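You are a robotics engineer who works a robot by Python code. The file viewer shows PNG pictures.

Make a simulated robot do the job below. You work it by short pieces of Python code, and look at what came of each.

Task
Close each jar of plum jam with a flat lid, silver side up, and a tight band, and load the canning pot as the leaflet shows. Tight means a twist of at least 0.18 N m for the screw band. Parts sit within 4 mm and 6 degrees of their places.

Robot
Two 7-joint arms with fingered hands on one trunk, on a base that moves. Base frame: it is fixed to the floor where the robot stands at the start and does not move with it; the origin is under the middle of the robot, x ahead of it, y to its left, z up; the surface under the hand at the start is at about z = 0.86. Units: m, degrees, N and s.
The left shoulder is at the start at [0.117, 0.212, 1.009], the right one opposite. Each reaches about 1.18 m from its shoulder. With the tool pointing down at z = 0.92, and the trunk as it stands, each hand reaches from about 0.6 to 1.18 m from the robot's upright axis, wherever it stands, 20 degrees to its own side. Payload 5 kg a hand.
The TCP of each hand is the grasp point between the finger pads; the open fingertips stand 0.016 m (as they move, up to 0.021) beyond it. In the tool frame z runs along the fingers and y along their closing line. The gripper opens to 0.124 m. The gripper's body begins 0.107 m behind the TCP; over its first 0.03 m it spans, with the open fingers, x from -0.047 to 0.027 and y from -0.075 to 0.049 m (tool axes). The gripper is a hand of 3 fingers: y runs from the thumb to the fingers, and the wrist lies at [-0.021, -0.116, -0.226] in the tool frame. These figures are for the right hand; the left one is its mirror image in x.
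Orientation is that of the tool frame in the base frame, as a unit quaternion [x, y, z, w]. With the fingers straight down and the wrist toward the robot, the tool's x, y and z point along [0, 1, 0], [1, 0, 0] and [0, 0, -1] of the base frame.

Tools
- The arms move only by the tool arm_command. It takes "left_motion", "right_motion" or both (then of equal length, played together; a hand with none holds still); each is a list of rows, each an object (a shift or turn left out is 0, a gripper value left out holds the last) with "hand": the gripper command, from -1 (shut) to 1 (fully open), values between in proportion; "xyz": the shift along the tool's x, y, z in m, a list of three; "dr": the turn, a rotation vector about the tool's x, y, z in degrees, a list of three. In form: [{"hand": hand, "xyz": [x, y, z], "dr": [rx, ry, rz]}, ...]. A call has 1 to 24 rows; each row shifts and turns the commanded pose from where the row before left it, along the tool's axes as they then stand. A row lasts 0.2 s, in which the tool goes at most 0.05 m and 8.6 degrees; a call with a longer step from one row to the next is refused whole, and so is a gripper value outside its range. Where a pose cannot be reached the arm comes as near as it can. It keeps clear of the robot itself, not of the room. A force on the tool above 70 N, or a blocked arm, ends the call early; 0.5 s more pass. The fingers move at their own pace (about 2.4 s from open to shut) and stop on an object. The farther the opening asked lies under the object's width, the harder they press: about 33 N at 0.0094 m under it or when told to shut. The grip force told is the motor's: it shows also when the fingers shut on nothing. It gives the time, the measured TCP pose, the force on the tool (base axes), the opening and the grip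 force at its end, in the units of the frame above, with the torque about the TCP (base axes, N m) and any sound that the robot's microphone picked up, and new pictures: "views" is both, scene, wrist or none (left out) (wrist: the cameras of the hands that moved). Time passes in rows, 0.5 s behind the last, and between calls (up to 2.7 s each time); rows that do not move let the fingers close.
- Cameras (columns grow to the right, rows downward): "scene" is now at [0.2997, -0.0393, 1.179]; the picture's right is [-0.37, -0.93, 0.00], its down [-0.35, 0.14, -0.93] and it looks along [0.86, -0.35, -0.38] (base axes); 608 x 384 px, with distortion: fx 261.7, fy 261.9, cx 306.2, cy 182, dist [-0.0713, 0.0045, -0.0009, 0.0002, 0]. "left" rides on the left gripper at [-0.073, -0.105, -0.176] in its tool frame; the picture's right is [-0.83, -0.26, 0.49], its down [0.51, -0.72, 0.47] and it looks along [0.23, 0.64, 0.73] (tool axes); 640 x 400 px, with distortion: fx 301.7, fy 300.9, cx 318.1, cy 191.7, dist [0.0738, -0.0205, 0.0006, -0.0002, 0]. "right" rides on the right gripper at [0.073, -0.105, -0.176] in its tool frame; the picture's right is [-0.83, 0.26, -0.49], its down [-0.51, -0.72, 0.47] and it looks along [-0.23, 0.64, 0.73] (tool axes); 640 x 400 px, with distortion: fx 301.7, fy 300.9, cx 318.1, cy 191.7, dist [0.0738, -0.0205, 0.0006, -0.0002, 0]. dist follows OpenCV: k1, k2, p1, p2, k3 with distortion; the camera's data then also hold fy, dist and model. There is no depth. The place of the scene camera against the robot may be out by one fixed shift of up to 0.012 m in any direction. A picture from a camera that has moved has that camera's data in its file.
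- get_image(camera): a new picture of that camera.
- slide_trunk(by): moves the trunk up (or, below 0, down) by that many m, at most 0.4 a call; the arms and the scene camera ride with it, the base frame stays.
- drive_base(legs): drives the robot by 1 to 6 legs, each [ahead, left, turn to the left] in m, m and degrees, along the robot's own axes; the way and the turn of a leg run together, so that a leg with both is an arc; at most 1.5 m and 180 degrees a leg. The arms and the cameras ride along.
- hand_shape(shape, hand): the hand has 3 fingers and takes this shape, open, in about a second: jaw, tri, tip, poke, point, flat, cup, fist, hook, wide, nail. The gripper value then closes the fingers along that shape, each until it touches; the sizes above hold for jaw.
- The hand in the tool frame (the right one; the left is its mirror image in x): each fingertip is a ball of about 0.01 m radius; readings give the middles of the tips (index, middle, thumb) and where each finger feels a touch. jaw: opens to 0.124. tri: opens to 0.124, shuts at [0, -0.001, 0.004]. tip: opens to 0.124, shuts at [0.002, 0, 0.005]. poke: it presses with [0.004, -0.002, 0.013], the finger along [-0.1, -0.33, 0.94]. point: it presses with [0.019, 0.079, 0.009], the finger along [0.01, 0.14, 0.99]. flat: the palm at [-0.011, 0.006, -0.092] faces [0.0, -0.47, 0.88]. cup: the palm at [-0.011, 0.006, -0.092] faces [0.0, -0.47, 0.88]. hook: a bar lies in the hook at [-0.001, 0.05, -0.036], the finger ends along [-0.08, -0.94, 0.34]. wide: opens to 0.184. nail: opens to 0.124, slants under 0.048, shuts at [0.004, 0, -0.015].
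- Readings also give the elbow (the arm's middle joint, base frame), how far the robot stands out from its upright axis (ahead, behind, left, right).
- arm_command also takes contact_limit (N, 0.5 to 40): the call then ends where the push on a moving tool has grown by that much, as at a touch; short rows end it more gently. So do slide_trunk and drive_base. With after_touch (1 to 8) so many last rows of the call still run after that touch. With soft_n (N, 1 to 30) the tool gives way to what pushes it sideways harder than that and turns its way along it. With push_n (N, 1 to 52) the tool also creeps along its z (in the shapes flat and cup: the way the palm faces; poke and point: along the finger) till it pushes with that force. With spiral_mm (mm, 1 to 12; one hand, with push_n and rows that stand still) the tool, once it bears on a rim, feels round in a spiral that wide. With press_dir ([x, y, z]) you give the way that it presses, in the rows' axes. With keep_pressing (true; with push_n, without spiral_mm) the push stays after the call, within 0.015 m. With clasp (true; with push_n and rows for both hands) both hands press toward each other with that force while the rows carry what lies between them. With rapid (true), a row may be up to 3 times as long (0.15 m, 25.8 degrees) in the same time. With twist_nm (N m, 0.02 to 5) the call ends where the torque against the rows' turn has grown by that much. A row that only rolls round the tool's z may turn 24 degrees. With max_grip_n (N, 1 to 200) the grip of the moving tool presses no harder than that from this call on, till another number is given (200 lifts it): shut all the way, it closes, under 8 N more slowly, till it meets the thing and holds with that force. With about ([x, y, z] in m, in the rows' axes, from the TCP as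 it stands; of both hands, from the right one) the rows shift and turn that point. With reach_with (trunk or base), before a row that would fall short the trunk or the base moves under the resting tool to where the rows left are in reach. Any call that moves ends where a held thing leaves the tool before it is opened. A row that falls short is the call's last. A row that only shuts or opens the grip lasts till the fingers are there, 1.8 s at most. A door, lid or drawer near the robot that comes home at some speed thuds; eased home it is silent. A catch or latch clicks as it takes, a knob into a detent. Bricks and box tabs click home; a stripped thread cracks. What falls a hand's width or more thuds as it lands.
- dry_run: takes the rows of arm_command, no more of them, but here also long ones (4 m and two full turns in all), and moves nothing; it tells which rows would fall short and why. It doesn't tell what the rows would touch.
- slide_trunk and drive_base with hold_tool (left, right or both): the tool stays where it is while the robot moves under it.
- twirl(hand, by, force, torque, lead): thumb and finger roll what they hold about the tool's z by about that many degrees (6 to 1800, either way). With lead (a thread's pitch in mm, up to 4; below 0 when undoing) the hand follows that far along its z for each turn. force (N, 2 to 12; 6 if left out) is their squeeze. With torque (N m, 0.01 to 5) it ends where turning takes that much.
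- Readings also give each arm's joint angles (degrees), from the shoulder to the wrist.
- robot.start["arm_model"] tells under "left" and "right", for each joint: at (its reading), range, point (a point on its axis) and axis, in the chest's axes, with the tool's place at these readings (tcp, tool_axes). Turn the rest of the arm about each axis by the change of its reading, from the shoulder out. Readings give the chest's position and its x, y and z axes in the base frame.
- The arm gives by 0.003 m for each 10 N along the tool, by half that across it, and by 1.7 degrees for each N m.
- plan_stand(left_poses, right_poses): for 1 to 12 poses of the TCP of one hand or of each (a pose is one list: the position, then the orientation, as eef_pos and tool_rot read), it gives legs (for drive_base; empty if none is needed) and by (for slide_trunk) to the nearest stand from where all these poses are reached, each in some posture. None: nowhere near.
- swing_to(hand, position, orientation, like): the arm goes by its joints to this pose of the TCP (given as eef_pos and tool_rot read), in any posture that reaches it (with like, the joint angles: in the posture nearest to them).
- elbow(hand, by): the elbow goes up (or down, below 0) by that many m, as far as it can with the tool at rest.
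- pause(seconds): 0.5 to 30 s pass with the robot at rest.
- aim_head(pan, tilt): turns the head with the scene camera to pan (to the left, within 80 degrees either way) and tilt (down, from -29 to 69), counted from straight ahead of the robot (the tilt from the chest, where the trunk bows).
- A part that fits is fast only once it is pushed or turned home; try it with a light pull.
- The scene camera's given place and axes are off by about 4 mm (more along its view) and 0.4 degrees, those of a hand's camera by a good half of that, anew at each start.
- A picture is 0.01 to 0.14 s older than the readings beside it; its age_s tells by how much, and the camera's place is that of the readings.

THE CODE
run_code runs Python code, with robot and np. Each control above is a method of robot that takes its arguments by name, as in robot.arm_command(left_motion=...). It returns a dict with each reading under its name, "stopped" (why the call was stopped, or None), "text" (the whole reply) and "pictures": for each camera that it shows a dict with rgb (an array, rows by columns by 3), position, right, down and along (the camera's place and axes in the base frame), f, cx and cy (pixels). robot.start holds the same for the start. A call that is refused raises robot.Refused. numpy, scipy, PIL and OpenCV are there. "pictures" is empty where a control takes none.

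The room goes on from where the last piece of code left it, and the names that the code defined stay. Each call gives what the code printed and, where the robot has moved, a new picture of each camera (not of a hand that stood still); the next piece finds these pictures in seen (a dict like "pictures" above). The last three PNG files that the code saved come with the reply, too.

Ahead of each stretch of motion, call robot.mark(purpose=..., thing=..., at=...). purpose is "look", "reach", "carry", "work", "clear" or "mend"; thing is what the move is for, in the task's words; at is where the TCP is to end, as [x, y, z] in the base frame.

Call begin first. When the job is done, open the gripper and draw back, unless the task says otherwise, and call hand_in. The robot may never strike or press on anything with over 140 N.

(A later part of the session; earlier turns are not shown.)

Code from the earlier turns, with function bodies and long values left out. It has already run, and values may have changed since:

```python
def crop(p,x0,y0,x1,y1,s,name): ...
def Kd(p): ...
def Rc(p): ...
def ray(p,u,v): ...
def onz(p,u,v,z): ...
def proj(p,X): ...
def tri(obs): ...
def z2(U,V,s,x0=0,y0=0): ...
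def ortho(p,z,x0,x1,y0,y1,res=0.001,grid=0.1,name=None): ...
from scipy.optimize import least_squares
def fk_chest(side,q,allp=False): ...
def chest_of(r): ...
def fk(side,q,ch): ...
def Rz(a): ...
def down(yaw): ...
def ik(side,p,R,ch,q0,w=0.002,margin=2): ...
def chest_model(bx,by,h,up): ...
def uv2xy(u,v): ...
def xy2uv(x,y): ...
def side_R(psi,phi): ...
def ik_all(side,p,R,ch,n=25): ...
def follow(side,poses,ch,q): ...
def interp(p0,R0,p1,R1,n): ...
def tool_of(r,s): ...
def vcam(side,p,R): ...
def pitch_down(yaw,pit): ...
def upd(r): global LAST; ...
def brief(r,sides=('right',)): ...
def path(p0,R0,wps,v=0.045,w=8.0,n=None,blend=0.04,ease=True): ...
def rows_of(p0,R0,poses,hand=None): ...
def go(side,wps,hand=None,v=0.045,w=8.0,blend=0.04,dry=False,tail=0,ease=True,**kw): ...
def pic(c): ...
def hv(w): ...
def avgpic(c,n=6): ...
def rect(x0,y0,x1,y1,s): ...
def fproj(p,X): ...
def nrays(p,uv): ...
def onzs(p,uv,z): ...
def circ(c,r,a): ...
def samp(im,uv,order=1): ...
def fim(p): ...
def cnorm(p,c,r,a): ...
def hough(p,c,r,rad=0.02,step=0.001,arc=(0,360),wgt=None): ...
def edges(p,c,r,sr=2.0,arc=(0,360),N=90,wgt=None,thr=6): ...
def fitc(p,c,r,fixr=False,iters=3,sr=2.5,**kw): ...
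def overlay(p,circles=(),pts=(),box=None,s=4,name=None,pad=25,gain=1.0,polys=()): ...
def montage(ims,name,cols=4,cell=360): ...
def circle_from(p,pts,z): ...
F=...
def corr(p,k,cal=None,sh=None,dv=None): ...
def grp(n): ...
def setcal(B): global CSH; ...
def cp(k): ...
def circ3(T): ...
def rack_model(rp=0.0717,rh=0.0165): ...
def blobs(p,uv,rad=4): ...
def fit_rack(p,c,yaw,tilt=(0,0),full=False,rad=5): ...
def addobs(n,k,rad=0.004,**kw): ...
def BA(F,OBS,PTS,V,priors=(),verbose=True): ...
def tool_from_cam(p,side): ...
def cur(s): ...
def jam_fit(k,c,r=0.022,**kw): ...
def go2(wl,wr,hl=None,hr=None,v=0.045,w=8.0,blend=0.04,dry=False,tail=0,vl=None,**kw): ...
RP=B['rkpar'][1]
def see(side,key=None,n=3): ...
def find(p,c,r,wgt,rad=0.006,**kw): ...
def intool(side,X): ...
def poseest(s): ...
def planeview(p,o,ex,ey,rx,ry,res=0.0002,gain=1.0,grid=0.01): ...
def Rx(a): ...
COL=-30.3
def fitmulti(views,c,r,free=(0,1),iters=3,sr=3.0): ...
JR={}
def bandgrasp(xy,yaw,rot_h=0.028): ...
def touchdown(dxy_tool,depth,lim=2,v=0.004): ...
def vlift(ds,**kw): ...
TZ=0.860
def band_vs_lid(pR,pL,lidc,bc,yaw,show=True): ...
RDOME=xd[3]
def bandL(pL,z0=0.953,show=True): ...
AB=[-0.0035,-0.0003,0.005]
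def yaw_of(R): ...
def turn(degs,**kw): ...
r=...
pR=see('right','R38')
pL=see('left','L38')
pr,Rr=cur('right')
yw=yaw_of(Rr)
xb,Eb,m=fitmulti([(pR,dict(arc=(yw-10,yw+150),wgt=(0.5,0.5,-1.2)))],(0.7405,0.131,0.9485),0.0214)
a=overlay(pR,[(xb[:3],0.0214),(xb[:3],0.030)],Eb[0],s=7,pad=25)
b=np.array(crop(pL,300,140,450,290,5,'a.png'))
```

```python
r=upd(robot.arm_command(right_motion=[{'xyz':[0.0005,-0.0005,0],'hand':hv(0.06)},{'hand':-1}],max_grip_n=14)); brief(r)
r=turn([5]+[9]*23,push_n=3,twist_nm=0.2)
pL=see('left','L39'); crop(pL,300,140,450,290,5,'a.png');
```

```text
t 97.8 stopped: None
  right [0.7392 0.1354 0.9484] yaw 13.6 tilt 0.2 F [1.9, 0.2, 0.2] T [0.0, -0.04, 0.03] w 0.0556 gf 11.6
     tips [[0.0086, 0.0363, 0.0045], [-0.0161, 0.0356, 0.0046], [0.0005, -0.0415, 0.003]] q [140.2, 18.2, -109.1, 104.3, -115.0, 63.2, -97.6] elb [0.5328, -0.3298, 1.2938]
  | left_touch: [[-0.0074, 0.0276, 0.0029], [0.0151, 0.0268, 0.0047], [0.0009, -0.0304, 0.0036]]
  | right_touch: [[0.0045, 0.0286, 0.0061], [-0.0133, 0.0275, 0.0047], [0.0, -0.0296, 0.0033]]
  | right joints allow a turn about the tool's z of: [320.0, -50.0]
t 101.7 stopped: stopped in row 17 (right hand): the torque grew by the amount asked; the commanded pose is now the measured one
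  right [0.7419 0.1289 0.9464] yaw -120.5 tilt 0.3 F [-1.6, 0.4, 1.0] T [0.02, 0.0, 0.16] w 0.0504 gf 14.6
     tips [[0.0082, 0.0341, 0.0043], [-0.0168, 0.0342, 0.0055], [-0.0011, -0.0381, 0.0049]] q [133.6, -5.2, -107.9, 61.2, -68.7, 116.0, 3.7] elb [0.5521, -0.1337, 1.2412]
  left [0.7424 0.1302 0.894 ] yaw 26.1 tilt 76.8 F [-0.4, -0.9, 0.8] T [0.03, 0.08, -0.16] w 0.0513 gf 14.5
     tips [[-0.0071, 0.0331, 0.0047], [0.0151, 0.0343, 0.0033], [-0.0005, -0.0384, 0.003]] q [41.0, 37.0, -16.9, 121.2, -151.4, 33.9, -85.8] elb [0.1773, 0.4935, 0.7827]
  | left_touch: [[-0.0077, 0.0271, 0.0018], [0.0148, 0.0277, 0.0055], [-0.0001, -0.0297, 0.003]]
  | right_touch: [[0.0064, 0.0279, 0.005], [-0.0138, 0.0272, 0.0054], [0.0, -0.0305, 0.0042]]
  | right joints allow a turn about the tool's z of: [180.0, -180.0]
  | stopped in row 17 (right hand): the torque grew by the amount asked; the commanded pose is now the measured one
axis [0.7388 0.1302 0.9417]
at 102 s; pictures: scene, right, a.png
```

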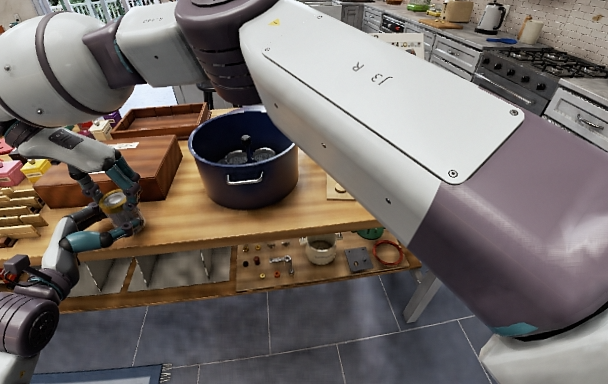

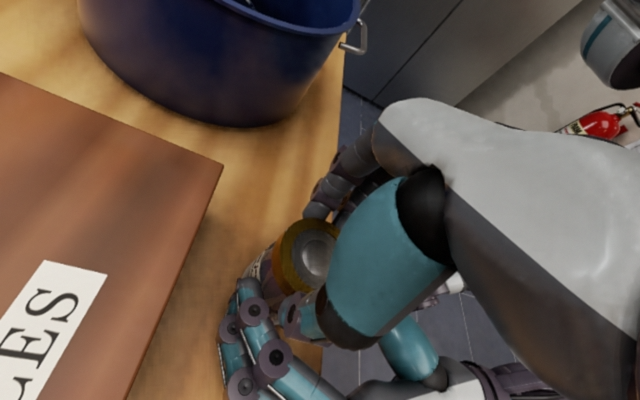

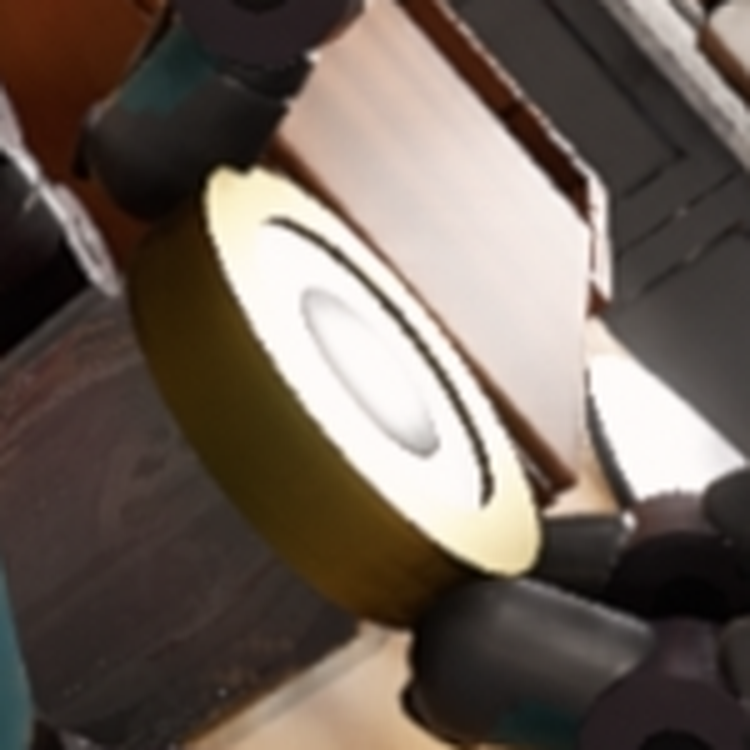

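```python
r=turn([2]*4+[0,0,0],twist_nm=0.2)
```

```text
t 102.8 stopped: stopped in row 3 (right hand): the torque grew by the amount asked; the commanded pose is now the measured one
  right [0.7419 0.1287 0.9464] yaw -124.0 tilt 0.3 F [0.2, -0.2, 0.3] T [-0.07, 0.06, 0.35] w 0.0506 gf 14.1
     tips [[0.0082, 0.0341, 0.0043], [-0.0156, 0.0355, 0.0054], [-0.0003, -0.0383, 0.0028]] q [134.3, -5.8, -109.7, 60.0, -65.5, 115.3, 6.1] elb [0.5504, -0.1291, 1.2468]
  left [0.7421 0.13   0.8939] yaw 25.3 tilt 76.8 F [0.4, -0.4, 0.7] T [-0.02, 0.06, -0.32] w 0.0518 gf 13.1
     tips [[-0.0092, 0.0328, 0.0052], [0.0146, 0.0347, 0.0048], [-0.0005, -0.0384, 0.003]] q [41.3, 37.8, -17.4, 121.0, -150.1, 33.3, -86.1] elb [0.1801, 0.4996, 0.7875]
  | left_touch: [[-0.0073, 0.0269, 0.0023], [0.0157, 0.0277, 0.0051], [-0.0001, -0.0299, 0.0033]]
  | right_touch: [[0.0056, 0.028, 0.005], [-0.013, 0.0281, 0.0049], [-0.0013, -0.0297, 0.0028]]
  | right joints allow a turn about the tool's z of: [180.0, -180.0]
  | stopped in row 3 (right hand): the torque grew by the amount asked; the commanded pose is now the measured one
axis [0.7392 0.1309 0.9406]
at 103 s; pictures: scene, right
```

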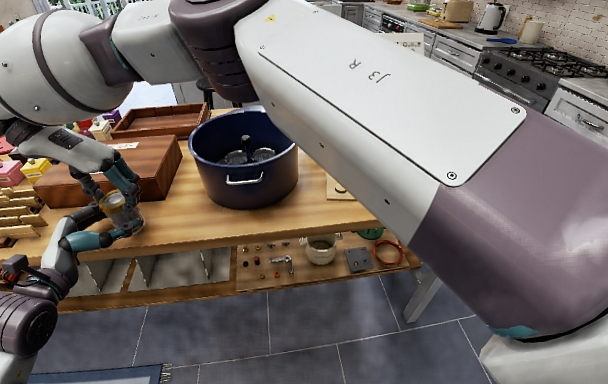

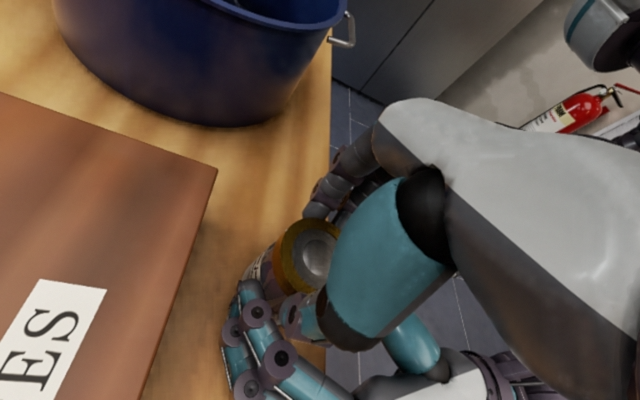

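```python
robot.mark(purpose="carry", thing="closed jar of plum jam, to the first pocket of the rack", at=[0.7553,-0.236,0.96])
r=upd(robot.arm_command(left_motion=[{'hand':hv(0.085)}])); brief(r,('right','left'))
def jar_in_hand(show=False):
    p=see('right'); pr,Rr=cur('right'); yw=yaw_of(Rr); zt=pr[2]+JTOP
    xb,Eb,m=fitmulti([(p,dict(arc=(yw-10,yw+150),wgt=(0.5,0.5,-1.2)))],np.r_[(pr+Rr@AB)[:2],zt],0.0214)
    if show: overlay(p,[(xb[:3],0.0214),(xb[:3],0.030)],Eb[0],s=7,pad=25,name='b.png',gain=1.5)
    return xb[:3],m
JH=0.0878
pr,Rr=cur('right'); JTOP=TZ+JH-poseest('right')[0][2]; top,m=jar_in_hand(True); print(JTOP,top,m,intool('right',top))
JB=intool('right',top-[0,0,JH]); Rg=Rr.copy(); print(JB)
def pocket(k): a=np.radians(RACKYAW-120+60*k); return RACKC+RP*np.array([np.cos(a),np.sin(a)])
RACKC=np.array([0.7768,-0.1686]); RACKYAW=12.3
Rp=Rz(-10-yaw_of(Rg))@Rg; t=np.r_[pocket(0),0.905]-Rp@JB; print(t)
wps=[(pr+[0,0,0.06],Rg),(pr+[0,-0.03,0.17],Rz(25)@Rg),(np.r_[t[:2]+[0,0.04],1.115],Rp),(np.r_[t[:2],1.09],Rp),(t,Rp)]
go('right',wps,v=0.04,blend=0.025,dry=True);
```

```text
t 104.4 stopped: None
  right [0.7422 0.129  0.9467] yaw -124.6 tilt 0.5 F [-0.1, 0.1, 0.3] T [0.0, 0.02, 0.0] w 0.0501 gf 13.3
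     tips [[0.0085, 0.0349, 0.0049], [-0.0156, 0.0335, 0.0048], [0.0026, -0.0383, 0.0039]] q [134.3, -5.8, -109.7, 59.9, -65.2, 115.2, 6.6] elb [0.5494, -0.1292, 1.2463]
  left [0.7423 0.1302 0.8941] yaw 25.9 tilt 76.9 F [0.3, 1.0, 0.1] T [0.02, -0.02, 0.01] w 0.087 gf 0.0
     tips [[-0.0082, 0.0518, 0.0048], [0.0159, 0.0522, 0.005], [-0.0002, -0.0533, 0.0037]] q [41.0, 37.2, -17.0, 121.2, -151.0, 33.7, -85.9] elb [0.1786, 0.4922, 0.7839]
  | left_mean force: [0.53, -0.4, -0.09]
  | right_mean force: [-0.37, 0.99, 0.15]
  | right_touch: [[0.0059, 0.0278, 0.0061], [-0.0131, 0.0276, 0.0053], [0.0032, -0.0302, 0.0043]]
  | left joints allow a turn about the tool's z of: [140.0, -330.0]
0.0004422387936824368 [0.74118082 0.12921914 0.94845776] 0.12528775060837027 [-0.00202915 -0.00089473 -0.00045031]
[-0.00249071 -0.0006392   0.0873481 ]
[ 0.756527   -0.23414058  0.99235776]
21 rows
every row is in reach
right fingertips at the last pose, as now bent (base frame): [[0.792, -0.231, 0.985], [0.786, -0.255, 0.985], [0.719, -0.223, 0.986]]
at 104 s; pictures: scene, left, b.png
```

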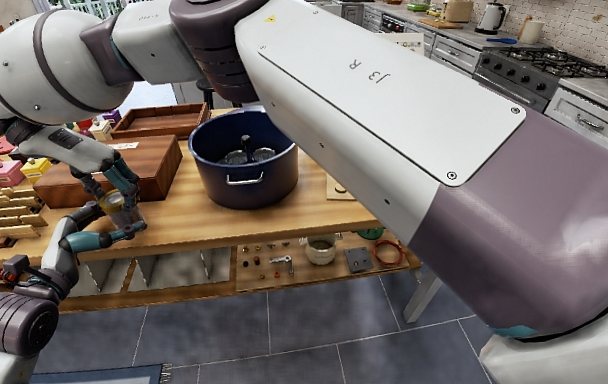

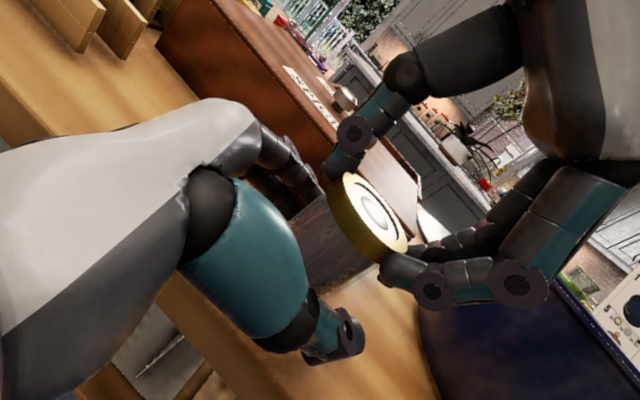

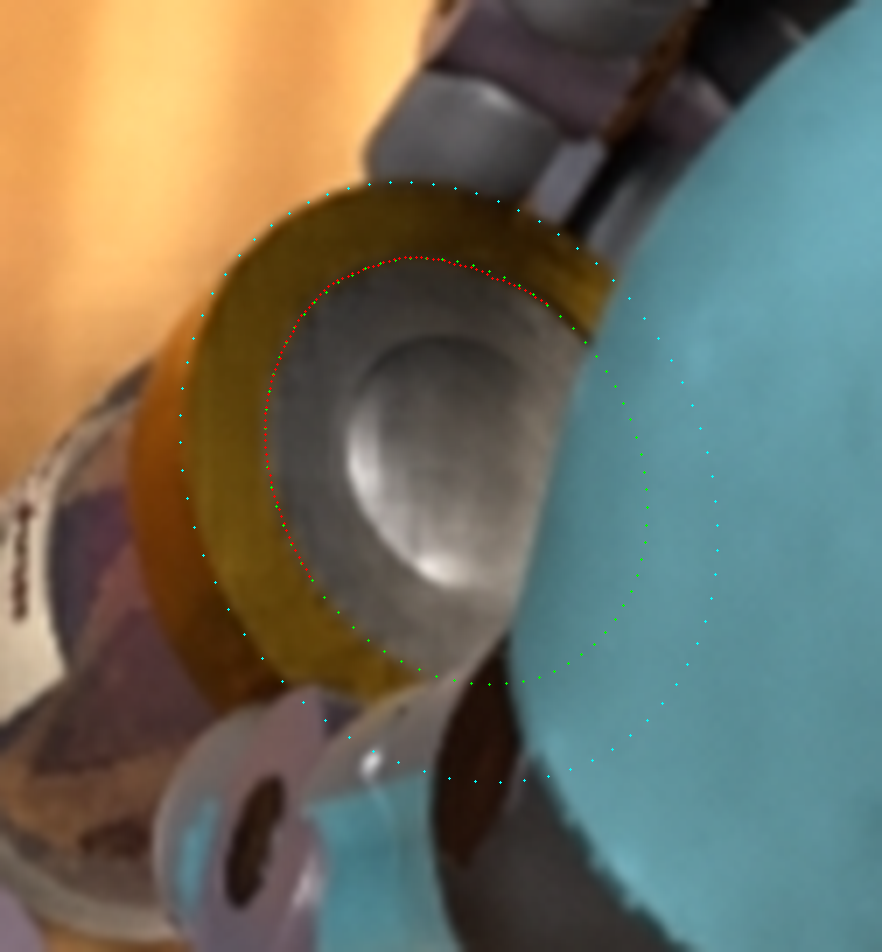

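```python
r=go('right',wps,v=0.04,blend=0.025); brief(r); print(t,cur('right')[0])
pR=see('right','R40'); pr,Rr=cur('right'); jb=pr+Rr@JB; print('bottom',jb,pocket(0))
x,uv,n,m=fit_rack(pR,(*RACKC,0.874),RACKYAW,rad=5); print(x[:3].round(4),np.degrees(x[3:6]).round(2),n,m)
overlay(pR,[(jb,0.029),((*pocket(0),0.888),0.031),((*pocket(0),0.888),0.0355),((*pocket(5),0.888),0.031),(pr+Rr@(JB-[0,0,JH]),0.030)],uv[~np.isnan(uv[:,0])],s=4.5,box=(60,120,380,400),name='a.png',gain=1.6);
```

```text
t 109.1 stopped: None
  right [ 0.7569 -0.2336  0.9902] yaw -10.4 tilt 0.3 F [0.8, 0.7, -2.5] T [0.01, -0.02, 0.0] w 0.0501 gf 14.0
     tips [[0.0085, 0.0334, 0.0053], [-0.0158, 0.0354, 0.0054], [0.0001, -0.0377, 0.0041]] q [143.4, 55.4, -108.5, 115.1, -115.6, 71.6, -104.6] elb [0.3711, -0.5872, 1.2544]
  | right_touch: [[0.006, 0.0279, 0.0045], [-0.0139, 0.0283, 0.0049], [-0.0004, -0.0303, 0.0042]]
  | right joints allow a turn about the tool's z of: [300.0, -40.0]
[ 0.756527   -0.23414058  0.99235776] [ 0.75679728 -0.23444082  0.98900958]
bottom [ 0.75610735 -0.23482333  0.90201451] [ 0.75529437 -0.23598606]
[ 0.7766 -0.1681  0.874 ] [ 0.    0.   12.26] 19 0.06742758598842613
at 109 s; pictures: scene, right, a.png
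```

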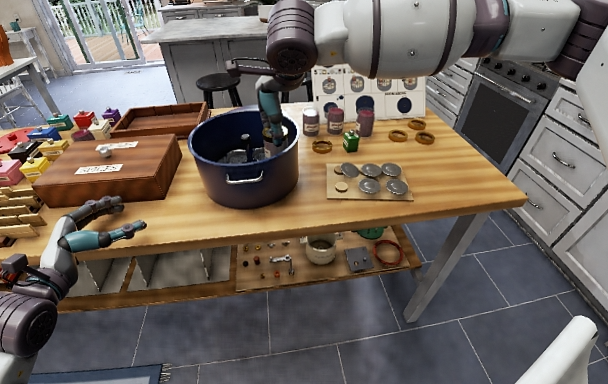

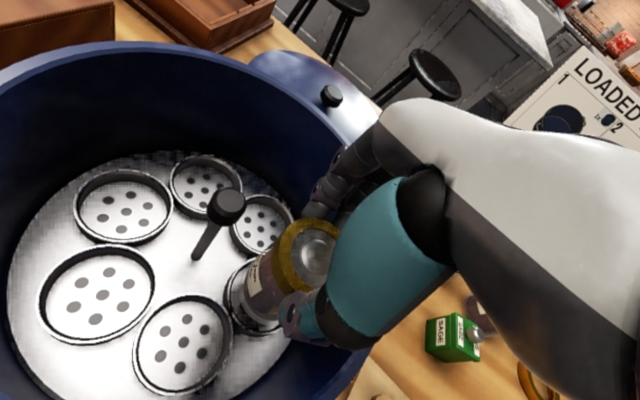

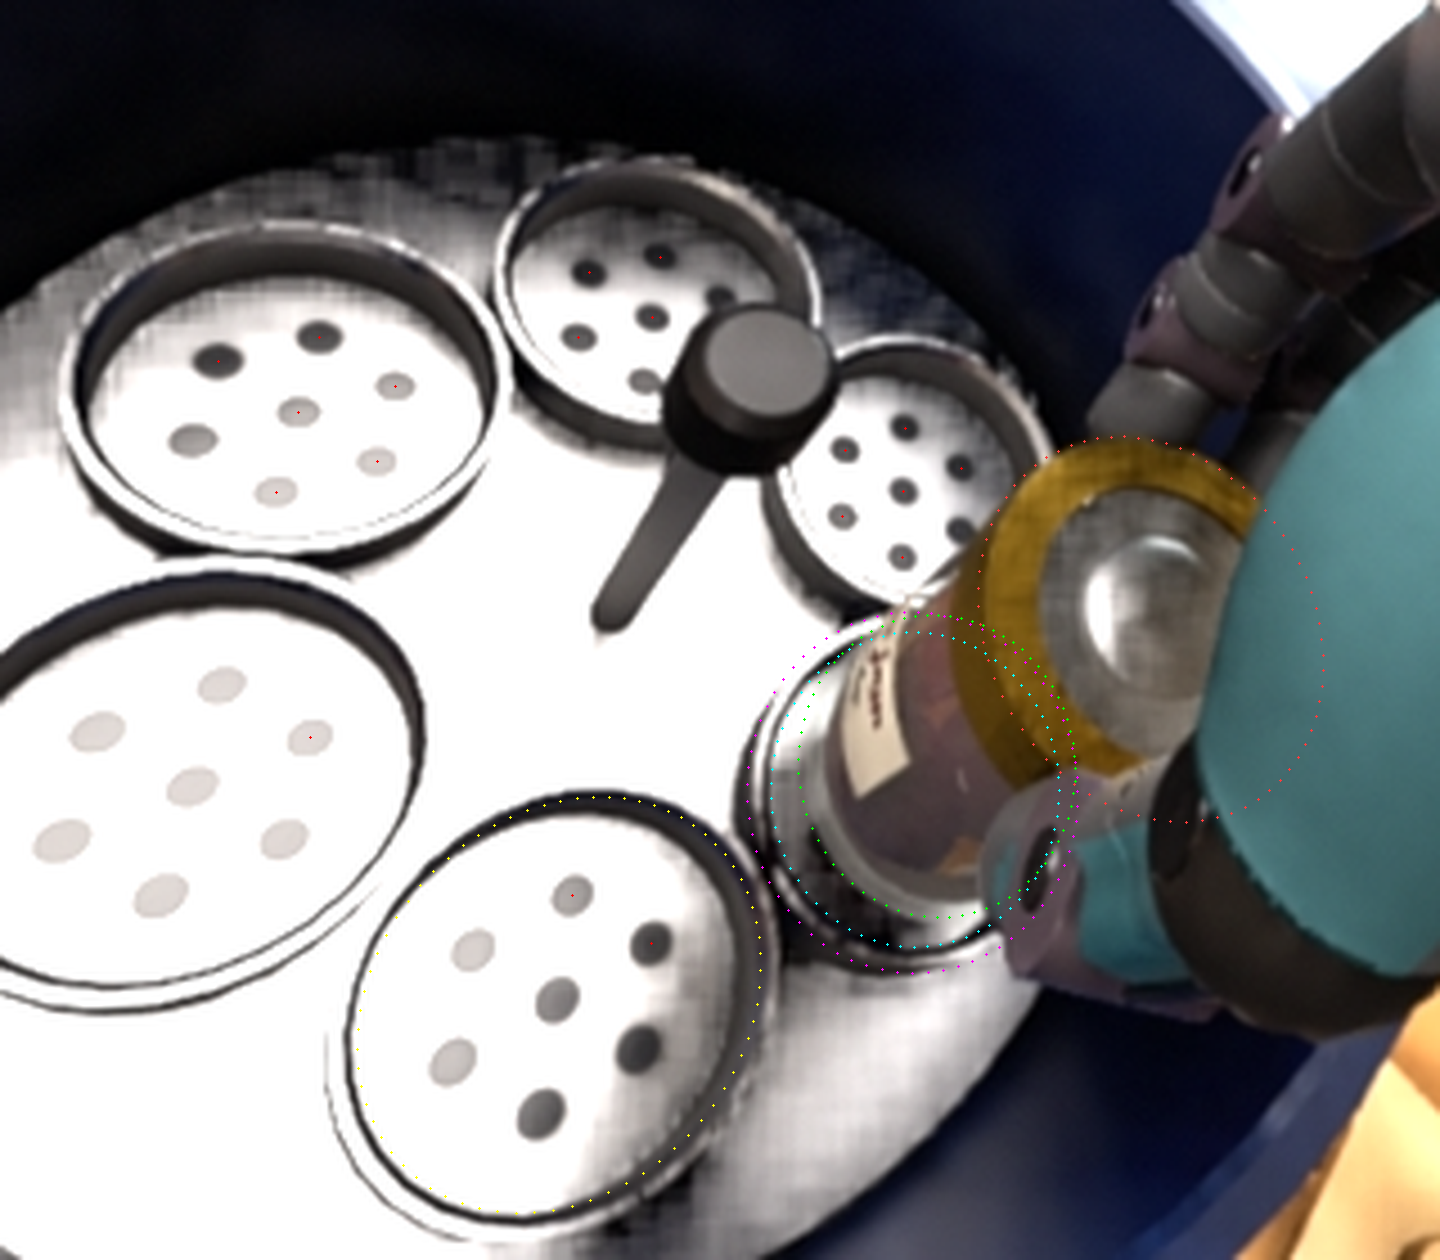

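```python
def seat(k,rackx,zb=0.868,lim=3):
    pr,Rr=cur('right'); jb=pr+Rr@JB; a=rackx[5]+np.radians(-120+60*k); pk=rackx[:2]+RP*np.array([np.cos(a),np.sin(a)]); d=np.r_[pk-jb[:2],0]; print('shift',d.round(4))
    r=go('right',[(pr+d+[0,0,-0.004],Rr),(pr+d+[0,0,zb-jb[2]],Rr)],v=0.005,blend=0,ease=False,contact_limit=lim); brief(r)
    pr,Rr=cur('right'); print('bottom',(pr+Rr@JB).round(4),(poseest('right')[0]+Rr@JB).round(4),pk.round(4)); return r
r=seat(0,x)
pR=see('right','R41'); crop(pR,160,170,380,400,5,'a.png');
```

```text
shift [-0.0011 -0.0007  0.    ]
STOPPED stopped in row 7 (right hand): the force on the tool changed by as much as was asked; the commanded pose now lies on the row's line, as far along as the tool got
t 111.5 stopped: stopped in row 7 (right hand): the force on the tool changed by as much as was asked; the commanded pose now lies on the row's line, as far along as the tool got
  right [ 0.7556 -0.2322  0.9598] yaw -10.4 tilt 0.3 F [1.6, 0.4, -2.0] T [-0.02, -0.07, -0.03] w 0.0503 gf 13.7
     tips [[0.0085, 0.0334, 0.0053], [-0.0158, 0.0354, 0.0054], [0.0001, -0.0377, 0.0041]] q [140.7, 55.4, -109.0, 115.5, -118.7, 70.5, -102.8] elb [0.3728, -0.5836, 1.2425]
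  | right_touch: [[0.0057, 0.0276, 0.0048], [-0.0128, 0.028, 0.0051], [0.0004, -0.0299, 0.0047]]
  | right joints allow a turn about the tool's z of: [300.0, -50.0]
  | stopped in row 7 (right hand): the force on the tool changed by as much as was asked; the commanded pose now lies on the row's line, as far along as the tool got
bottom [ 0.7555 -0.2352  0.8728] [ 0.7551 -0.2347  0.8726] [ 0.755  -0.2355]
at 111 s; pictures: scene, right, a.png
```

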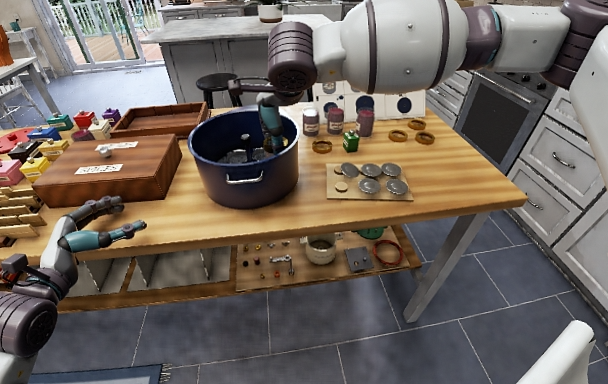

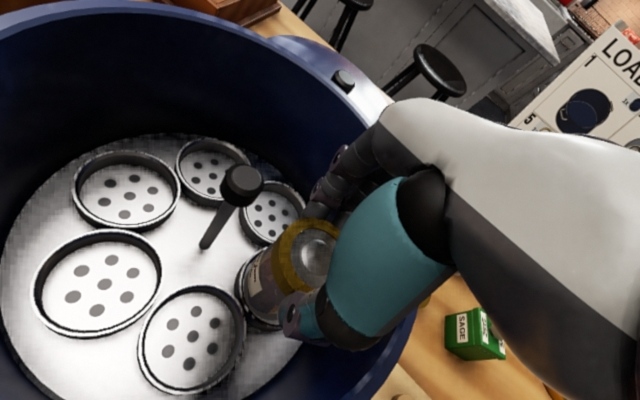

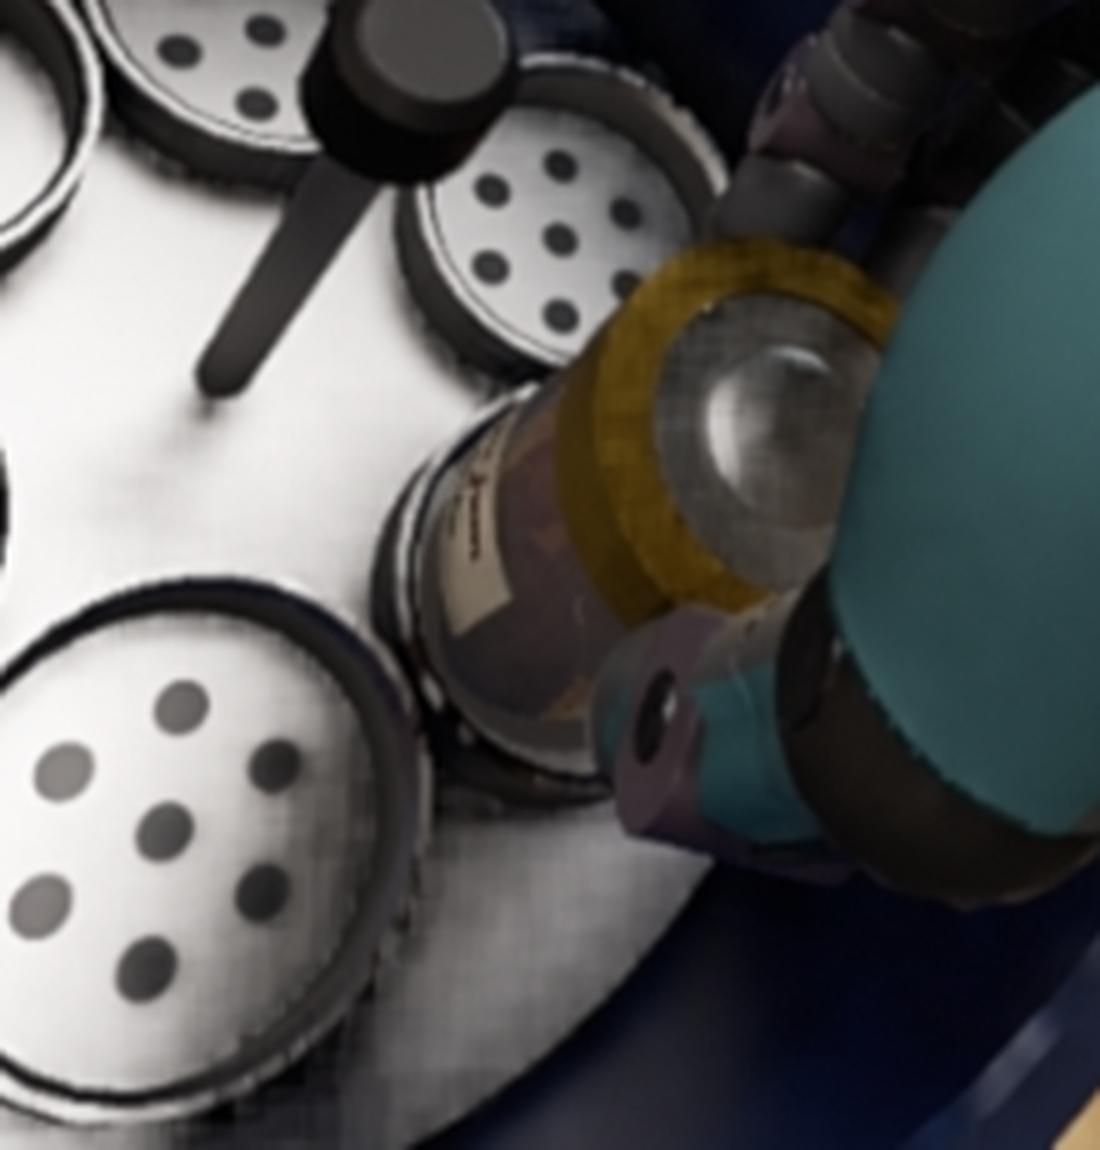

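```python
robot.mark(purpose="clear", thing="closed jar of plum jam", at=(cur('right')[0]+[0,0,0.08]).tolist())
r=upd(robot.arm_command(right_motion=[{'hand':hv(0.068)}]))
pr,Rr=cur('right'); Rj=down(-10); JT=np.array([-0.003,0.0005,0]); hov=np.r_[JR['R1'][:2],0.982]-Rj@JT
robot.mark(purpose="reach", thing="jar of plum jam", at=(hov-[0,0,0.04]).tolist())
r=go('right',[(pr+[0,0,0.095],Rr),(hov+[0,0,0.07],Rj),(hov,Rj)],v=0.04,blend=0.025); brief(r); print(hov,cur('right')[0])
def jar_below(p,xy,yaw,name='a.png',arc=(-30,170)):
    c=hough(p,(xy[0],xy[1],0.9355),0.024,rad=0.008,step=0.0005,arc=(yaw+arc[0],yaw+arc[1]))
    xj,E,m=fitmulti([(p,dict(arc=(yaw+arc[0],yaw+arc[1])))],c,0.024,sr=2)
    overlay(p,[(xj[:3],0.024),((*xj[:2],0.9435),0.0265),((*xj[:2],0.9435),0.024),((*xj[:2],0.861),0.029)],E[0],s=6,pad=20,name=name,gain=1.4); return xj[:3],m
pR=see('right','R42'); jc,m=jar_below(pR,JR['R1'],-10); print(jc,m)
```

```text
t 115.5 stopped: None
  right [ 0.9004 -0.4101  0.9809] yaw -9.7 tilt 0.1 F [-0.5, 0.2, -0.2] T [0.01, 0.02, 0.0] w 0.0684 gf 0.0
     tips [[0.0093, 0.0438, 0.0042], [-0.0162, 0.0444, 0.0044], [0.0003, -0.0449, 0.0039]] q [137.8, 55.6, -107.0, 85.0, -106.5, 58.3, -134.4] elb [0.3778, -0.5834, 1.2285]
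  | right joints allow a turn about the tool's z of: [140.0, -20.0]
[ 0.90241179 -0.41076716  0.982     ] [ 0.902413   -0.40876448  0.98178963]
[ 0.90345823 -0.41634862  0.9355    ] 0.44068820691163535
at 115 s; pictures: scene, right, a.png
```

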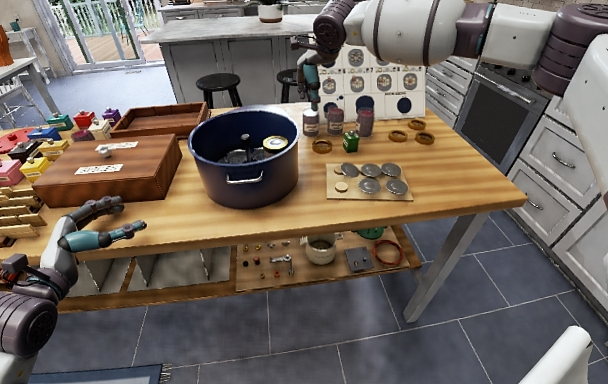

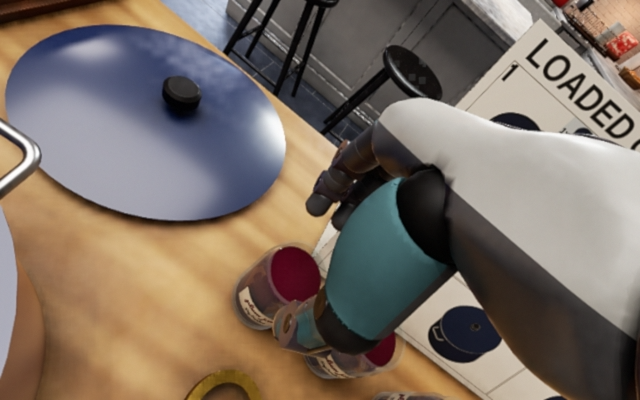

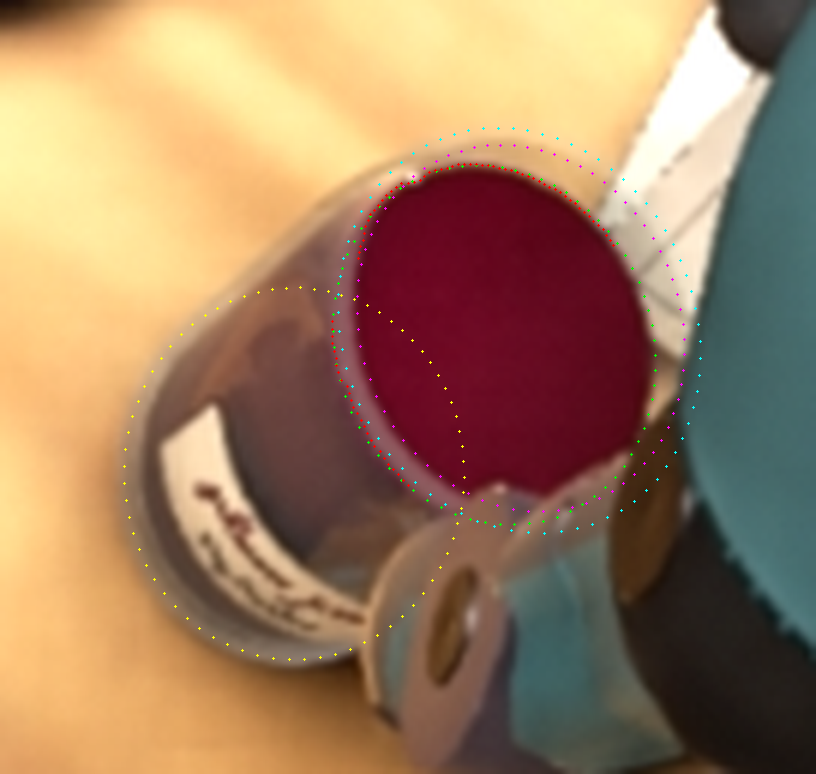

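```python
def jar_fit(p,xy,yaw,zr=0.9435,name='a.png',sr=2.5):
    # dark-red area: far edge = jam surface, near edge = inner rim
    x=np.array(xy[:2],float)
    for it in range(3):
        e1=edges(p,(*x,zr-0.008),0.024,sr=sr if it==0 else 1.5,arc=(yaw-45,yaw+35),N=40,wgt=(0,1,0.5)); e2=edges(p,(*x,zr),0.024,sr=sr if it==0 else 1.5,arc=(yaw+75,yaw+165),N=45,wgt=(0,1,0.5))
        X=np.r_[onzs(p,e1,zr-0.008)[:,:2] if len(e1) else np.zeros((0,2)),onzs(p,e2,zr)[:,:2] if len(e2) else np.zeros((0,2))]
        s=least_squares(lambda y:(np.linalg.norm(X-y,axis=1)-0.024)*1000,x,loss='cauchy',f_scale=0.4,x_scale=1e-3); x=s.x
    if name: overlay(p,[((*x,zr-0.008),0.024),((*x,zr),0.0265),((*x,zr),0.024),((*x,zr-0.0825),0.029)],np.r_[e1,e2],s=5,pad=20,name=name,gain=1.4)
    return np.r_[x,zr],round(float(np.median(np.abs(s.fun))),2),len(e1),len(e2)
print(jar_fit(pR,jc,-10))
g=np.r_[jc[:2],0.9415]-Rj@JT
r=go('right',[(g+[0,0,0.025],Rj),(g,Rj)],v=0.018,blend=0.008); brief(r)
pR=see('right','R43'); jc2,*m=jar_fit(pR,jc,-10); print(jc2,m,intool('right',jc2))
```

```text
(array([ 0.90319461, -0.41570336,  0.9435    ]), 0.13, 40, 45)
t 116.7 stopped: None
  right [ 0.9023 -0.4143  0.9386] yaw -10.2 tilt 0.1 F [-0.3, 0.6, -0.4] T [0.01, 0.01, -0.02] w 0.0684 gf 0.1
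     tips [[0.0093, 0.0438, 0.0042], [-0.0162, 0.0444, 0.0044], [0.0003, -0.0449, 0.0039]] q [134.7, 55.8, -107.4, 85.0, -109.0, 55.7, -132.4] elb [0.3792, -0.5865, 1.212]
  | right joints allow a turn about the tool's z of: [140.0, -20.0]
[ 0.90145251 -0.41655586  0.9435    ] [0.12, 33, 45] [-0.00295238  0.00024641 -0.00315024]
at 117 s; pictures: scene, right, a.png
```

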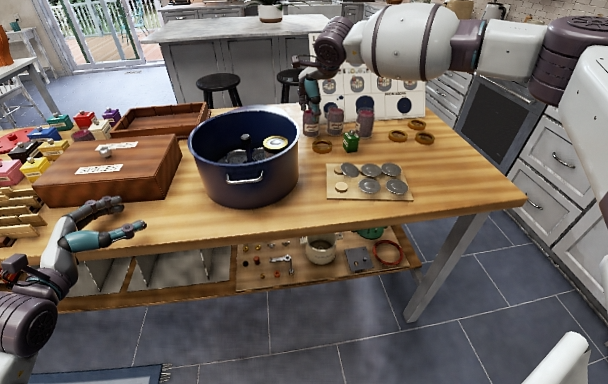

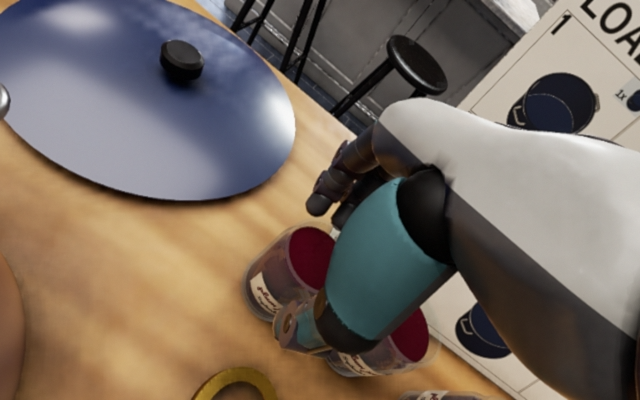

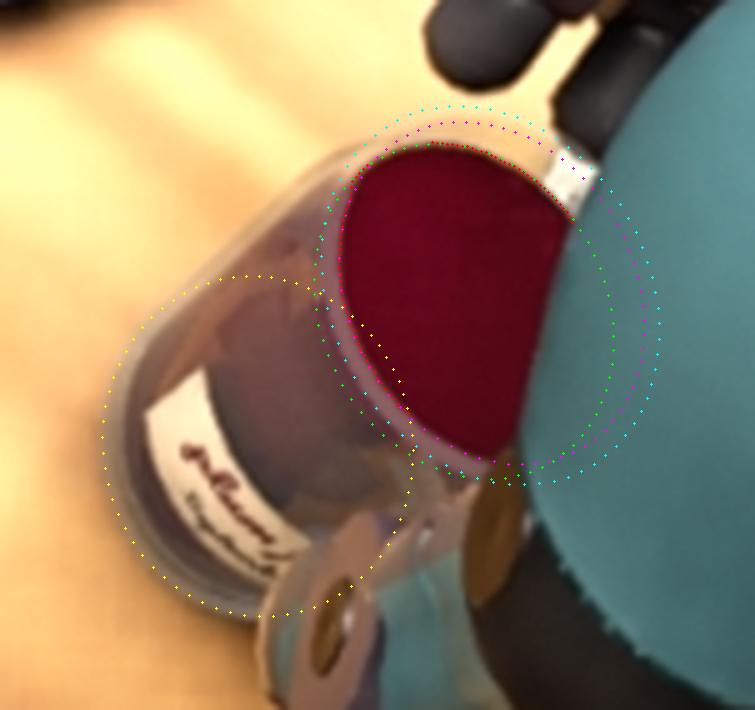

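```python
JW=np.array([0.7405,0.1305])
def grip_jar():
    r=upd(robot.arm_command(right_motion=[{'hand':-1},{}],max_grip_n=12)); brief(r)
    pr,Rr=cur('right'); p=see('right'); zr=0.9435+(pr[2]-poseest('right')[0][2]); jc,*m=jar_fit(p,(pr+Rr@JT)[:2],yaw_of(Rr),zr=zr); JB_=intool('right',jc-[0,0,0.0835]); print('jar bottom in tool',JB_.round(4),m,circ3(r['right_touch']) if all(isinstance(t,list) for t in r['right_touch']) else None)
    return JB_,Rr
JB,Rg=grip_jar()
def jar_to_spot(yaw=0,via=()):
    pr,Rr=cur('right'); Rw=Rz(yaw-yaw_of(Rg))@Rg; t=np.r_[JW,TZ+0.010]-Rw@JB
    robot.mark(purpose="carry", thing="jar of plum jam, to the work spot", at=(t-[0,0,0.01]).tolist())
    wps=[(pr+[0,0,0.10],Rg)]+list(via)+[(np.r_[t[:2]+[0.005,-0.04],1.115],Rw),(np.r_[t[:2],1.06],Rw),(t,Rw)]
    r=go('right',wps,v=0.04,blend=0.03); brief(r); pr,Rr=cur('right'); print('bottom',(pr+Rr@JB).round(4)); return r
pr,Rr=cur('right')
r=jar_to_spot(0,via=[(pr+[-0.03,0.06,0.175],Rg)])
```

```text
t 118.3 stopped: None
  right [ 0.902  -0.4146  0.9387] yaw -10.2 tilt 0.1 F [0.7, -0.1, 0.3] T [0.01, 0.01, 0.0] w 0.0466 gf 11.9
     tips [[0.0093, 0.0321, 0.0057], [-0.0163, 0.032, 0.0049], [0.0, -0.0348, 0.002]] q [134.7, 55.8, -107.4, 85.0, -109.0, 55.7, -132.4] elb [0.3792, -0.5865, 1.212]
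  | left_mean force: [-0.13, -0.05, -0.11]
  | right_mean force: [0.44, -0.07, 0.15]
  | right_touch: [[0.0059, 0.0261, 0.007], [-0.0129, 0.0234, 0.0046], [-0.0009, -0.027, 0.0044]]
  | right joints allow a turn about the tool's z of: [140.0, -20.0]
jar bottom in tool [-0.0027 -0.0005  0.0796] [0.18, 29, 45] (array([ 7.45407788e-05, -1.39395053e-04]), np.float64(0.026878277992959825))
t 123.3 stopped: None
  right [0.7423 0.135  0.9499] yaw -0.2 tilt 0.3 F [-0.8, 0.0, -2.8] T [0.0, -0.02, 0.02] w 0.0454 gf 12.2
     tips [[0.0093, 0.0321, 0.0057], [-0.0162, 0.0305, 0.0045], [-0.0002, -0.0353, 0.0039]] q [139.4, 15.8, -106.8, 102.9, -114.9, 73.7, -86.1] elb [0.5396, -0.3083, 1.2802]
  | right_touch: [[0.0065, 0.0258, 0.0069], [-0.0127, 0.0246, 0.0054], [-0.0008, -0.0272, 0.004]]
  | right joints allow a turn about the tool's z of: [300.0, -60.0]
bottom [0.742  0.1315 0.8708]
at 123 s; pictures: scene, right, a.png
```

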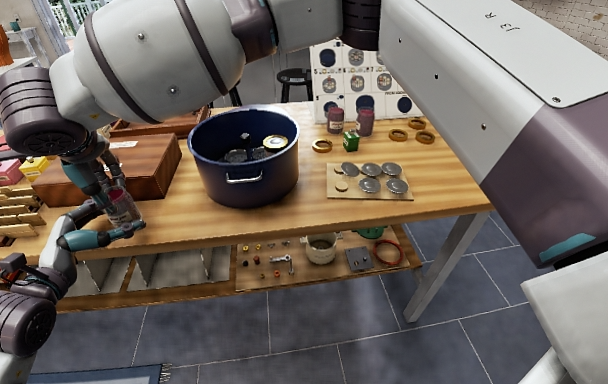

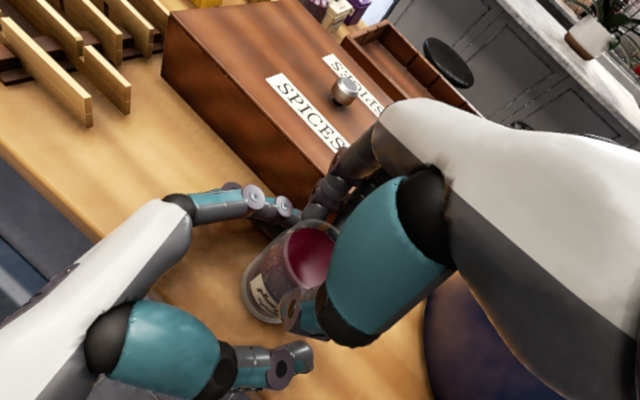

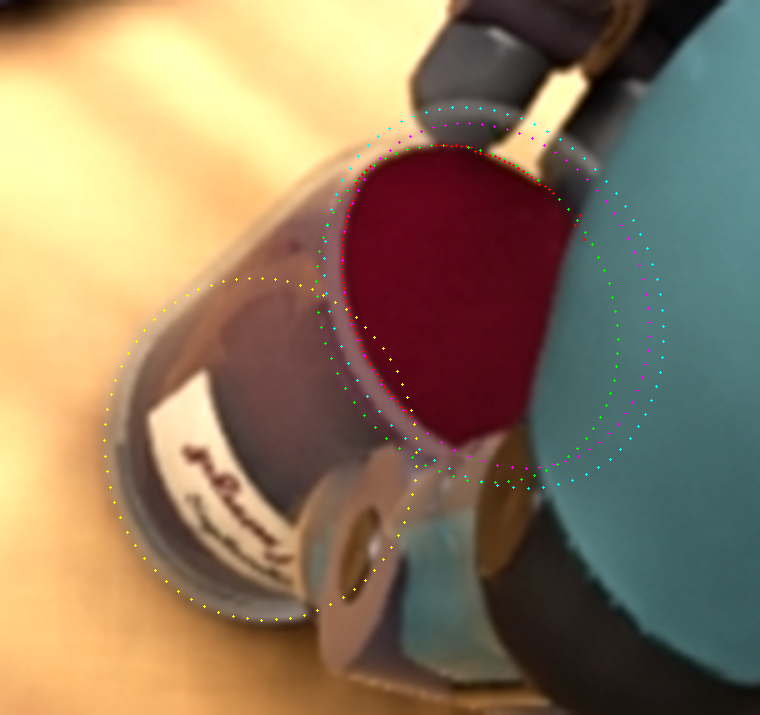

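```python
def set_jar():
    pr,Rr=cur('right'); jb=pr+Rr@JB; d=np.r_[JW-jb[:2],0]
    r=go('right',[(pr+d+[0,0,-0.003],Rr),(pr+d+[0,0,TZ-0.005-jb[2]],Rr)],v=0.005,blend=0,ease=False,contact_limit=3); brief(r)
    pr,Rr=cur('right'); jb=poseest('right')[0]+Rr@JB; print('bottom',jb.round(4))
    assert r['stopped'] and abs(jb[2]-TZ)<0.004
    r=upd(robot.arm_command(right_motion=[{'hand':hv(0.062)},{}],left_motion=[{'hand':-1},{}],max_grip_n=10)); brief(r,('right','left')); return r
r=set_jar()
LID={'l3':np.array(F['l3'][0]),'l4':np.array(F['l4'][0])}; LID['l5']=2*LID['l3']-np.array(F['l1'][0]); LID['l6']=LID['l5']+LID['l4']-LID['l3']; print(LID)
def to_lid(xy,yaw,via=(),top=1.06):
    pr,Rr=cur('right'); Rl=down(yaw)@Rx(-3.0); g=np.r_[xy[:2],0.878]-Rl@[-0.0035,0.002,0.002]
    robot.mark(purpose="reach", thing="flat lid", at=g.tolist())
    r=go('right',[(np.r_[pr[:2],top],Rr)]+list(via)+[(np.r_[g[:2]+[0.0,0.02],top-0.02],Rl),(g+[0,0,0.06],Rl),(g+[0,0,0.019],Rl)],hand={3:hv(0.055)},v=0.042,blend=0.025); brief(r); print(g,cur('right')[0]); return r
def lid_below(p,xy,yaw,name='a.png'):
    c=hough(p,(xy[0],xy[1],0.8793),0.027,rad=0.006,step=0.0005,arc=(yaw-15,yaw+160)); x,E,m=fitmulti([(p,dict(arc=(yaw-15,yaw+160)))],c,0.027,sr=2)
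    xd,Ed,md=fitmulti([(p,dict(arc=(yaw-30,yaw+180)))],x[:3],RDOME,sr=2)
    overlay(p,[(x[:3],0.027),(xd[:3],RDOME)],np.r_[E[0],Ed[0]],s=6,pad=30,name=name,gain=1.4); print('lid',x[:2].round(4),round(m,2),'dome',xd[:2].round(4),round(md,2)); return x[:3]
r=to_lid(LID['l3'],COL)
pR=see('right','R44'); lid=lid_below(pR,LID['l3'],COL); pr,Rr=cur('right'); print(Rr.T@(np.r_[lid[:2],0.878]-np.r_[pr[:2],0.8805]))
```

```text
STOPPED stopped in row 4 (right hand): the force on the tool changed by as much as was asked; the commanded pose now lies on the row's line, as far along as the tool got
t 124.6 stopped: stopped in row 4 (right hand): the force on the tool changed by as much as was asked; the commanded pose now lies on the row's line, as far along as the tool got
  right [0.742  0.1319 0.9407] yaw -0.2 tilt 0.3 F [-0.4, 0.7, -1.3] T [0.02, 0.0, 0.02] w 0.0453 gf 11.9
     tips [[0.0093, 0.0321, 0.0057], [-0.0162, 0.0305, 0.0045], [-0.0002, -0.0353, 0.0039]] q [138.8, 16.1, -107.2, 103.3, -115.8, 73.5, -85.6] elb [0.5389, -0.3105, 1.2737]
  | right_touch: [[0.0059, 0.0264, 0.0068], [-0.0134, 0.024, 0.0044], [-0.0014, -0.0264, 0.0045]]
  | right joints allow a turn about the tool's z of: [300.0, -60.0]
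  | stopped in row 4 (right hand): the force on the tool changed by as much as was asked; the commanded pose now lies on the row's line, as far along as the tool got
bottom [0.7411 0.1295 0.8603]
t 127.1 stopped: None
  right [0.7421 0.1319 0.9406] yaw -0.2 tilt 0.3 F [-0.8, -0.4, -0.6] T [0.0, -0.04, 0.01] w 0.0611 gf 0.1
     tips [[0.0094, 0.0397, 0.0047], [-0.0162, 0.0407, 0.0058], [0.0002, -0.0421, 0.0043]] q [138.8, 16.1, -107.2, 103.3, -115.8, 73.5, -85.6] elb [0.5389, -0.3105, 1.2737]
  left [0.7424 0.1302 0.894 ] yaw 25.8 tilt 76.8 F [0.1, 0.4, -0.2] T [0.02, -0.02, -0.01] w 0.0507 gf 9.7
     tips [[-0.008, 0.034, 0.0046], [0.0155, 0.0348, 0.0052], [0.0, -0.0387, 0.0044]] q [41.5, 37.3, -16.8, 121.6, -150.9, 34.3, -85.7] elb [0.1791, 0.4929, 0.7781]
  | left_mean force: [0.24, -0.07, 0.23]
  | left_touch: [[-0.0085, 0.0268, 0.0054], [0.0157, 0.0272, 0.0039], [-0.0001, -0.0305, 0.0033]]
  | right_mean force: [-0.15, 0.08, -0.22]
  | left joints allow a turn about the tool's z of: [140.0, -330.0]
  | right joints allow a turn about the tool's z of: [300.0, -60.0]
{'l3': array([ 0.58595504, -0.40830082,  0.87934433]), 'l4': array([ 0.64630806, -0.44350095,  0.87934433]), 'l5': array([ 0.55165037, -0.46672341,  0.87934433]), 'l6': array([ 0.6120034 , -0.50192354,  0.87934433])}
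t 131.5 stopped: None
  right [ 0.5834 -0.4041  0.9002] yaw -30.3 tilt 2.9 F [-0.4, 0.7, -0.3] T [0.01, -0.02, 0.02] w 0.0544 gf 0.1
     tips [[0.0077, 0.0374, 0.0054], [-0.0164, 0.0377, 0.0051], [-0.0007, -0.0371, 0.0036]] q [133.0, 84.2, -107.0, 136.8, -134.2, 81.8, -92.3] elb [0.1681, -0.6848, 1.1609]
  | left_touch: [[-0.0076, 0.0272, 0.0049], [0.0159, 0.0264, 0.0035], [0.0002, -0.0316, 0.0044]]
  | right joints allow a turn about the tool's z of: [290.0, -50.0]
[ 0.58590609 -0.40421845  0.87989259] [ 0.58384131 -0.40421773  0.90003107]
lid [ 0.5844 -0.4075] 0.19 dome [ 0.5851 -0.4077] 0.23
[-0.0025366   0.00200725  0.0026299 ]
at 132 s; pictures: scene, right, left, a.png
```

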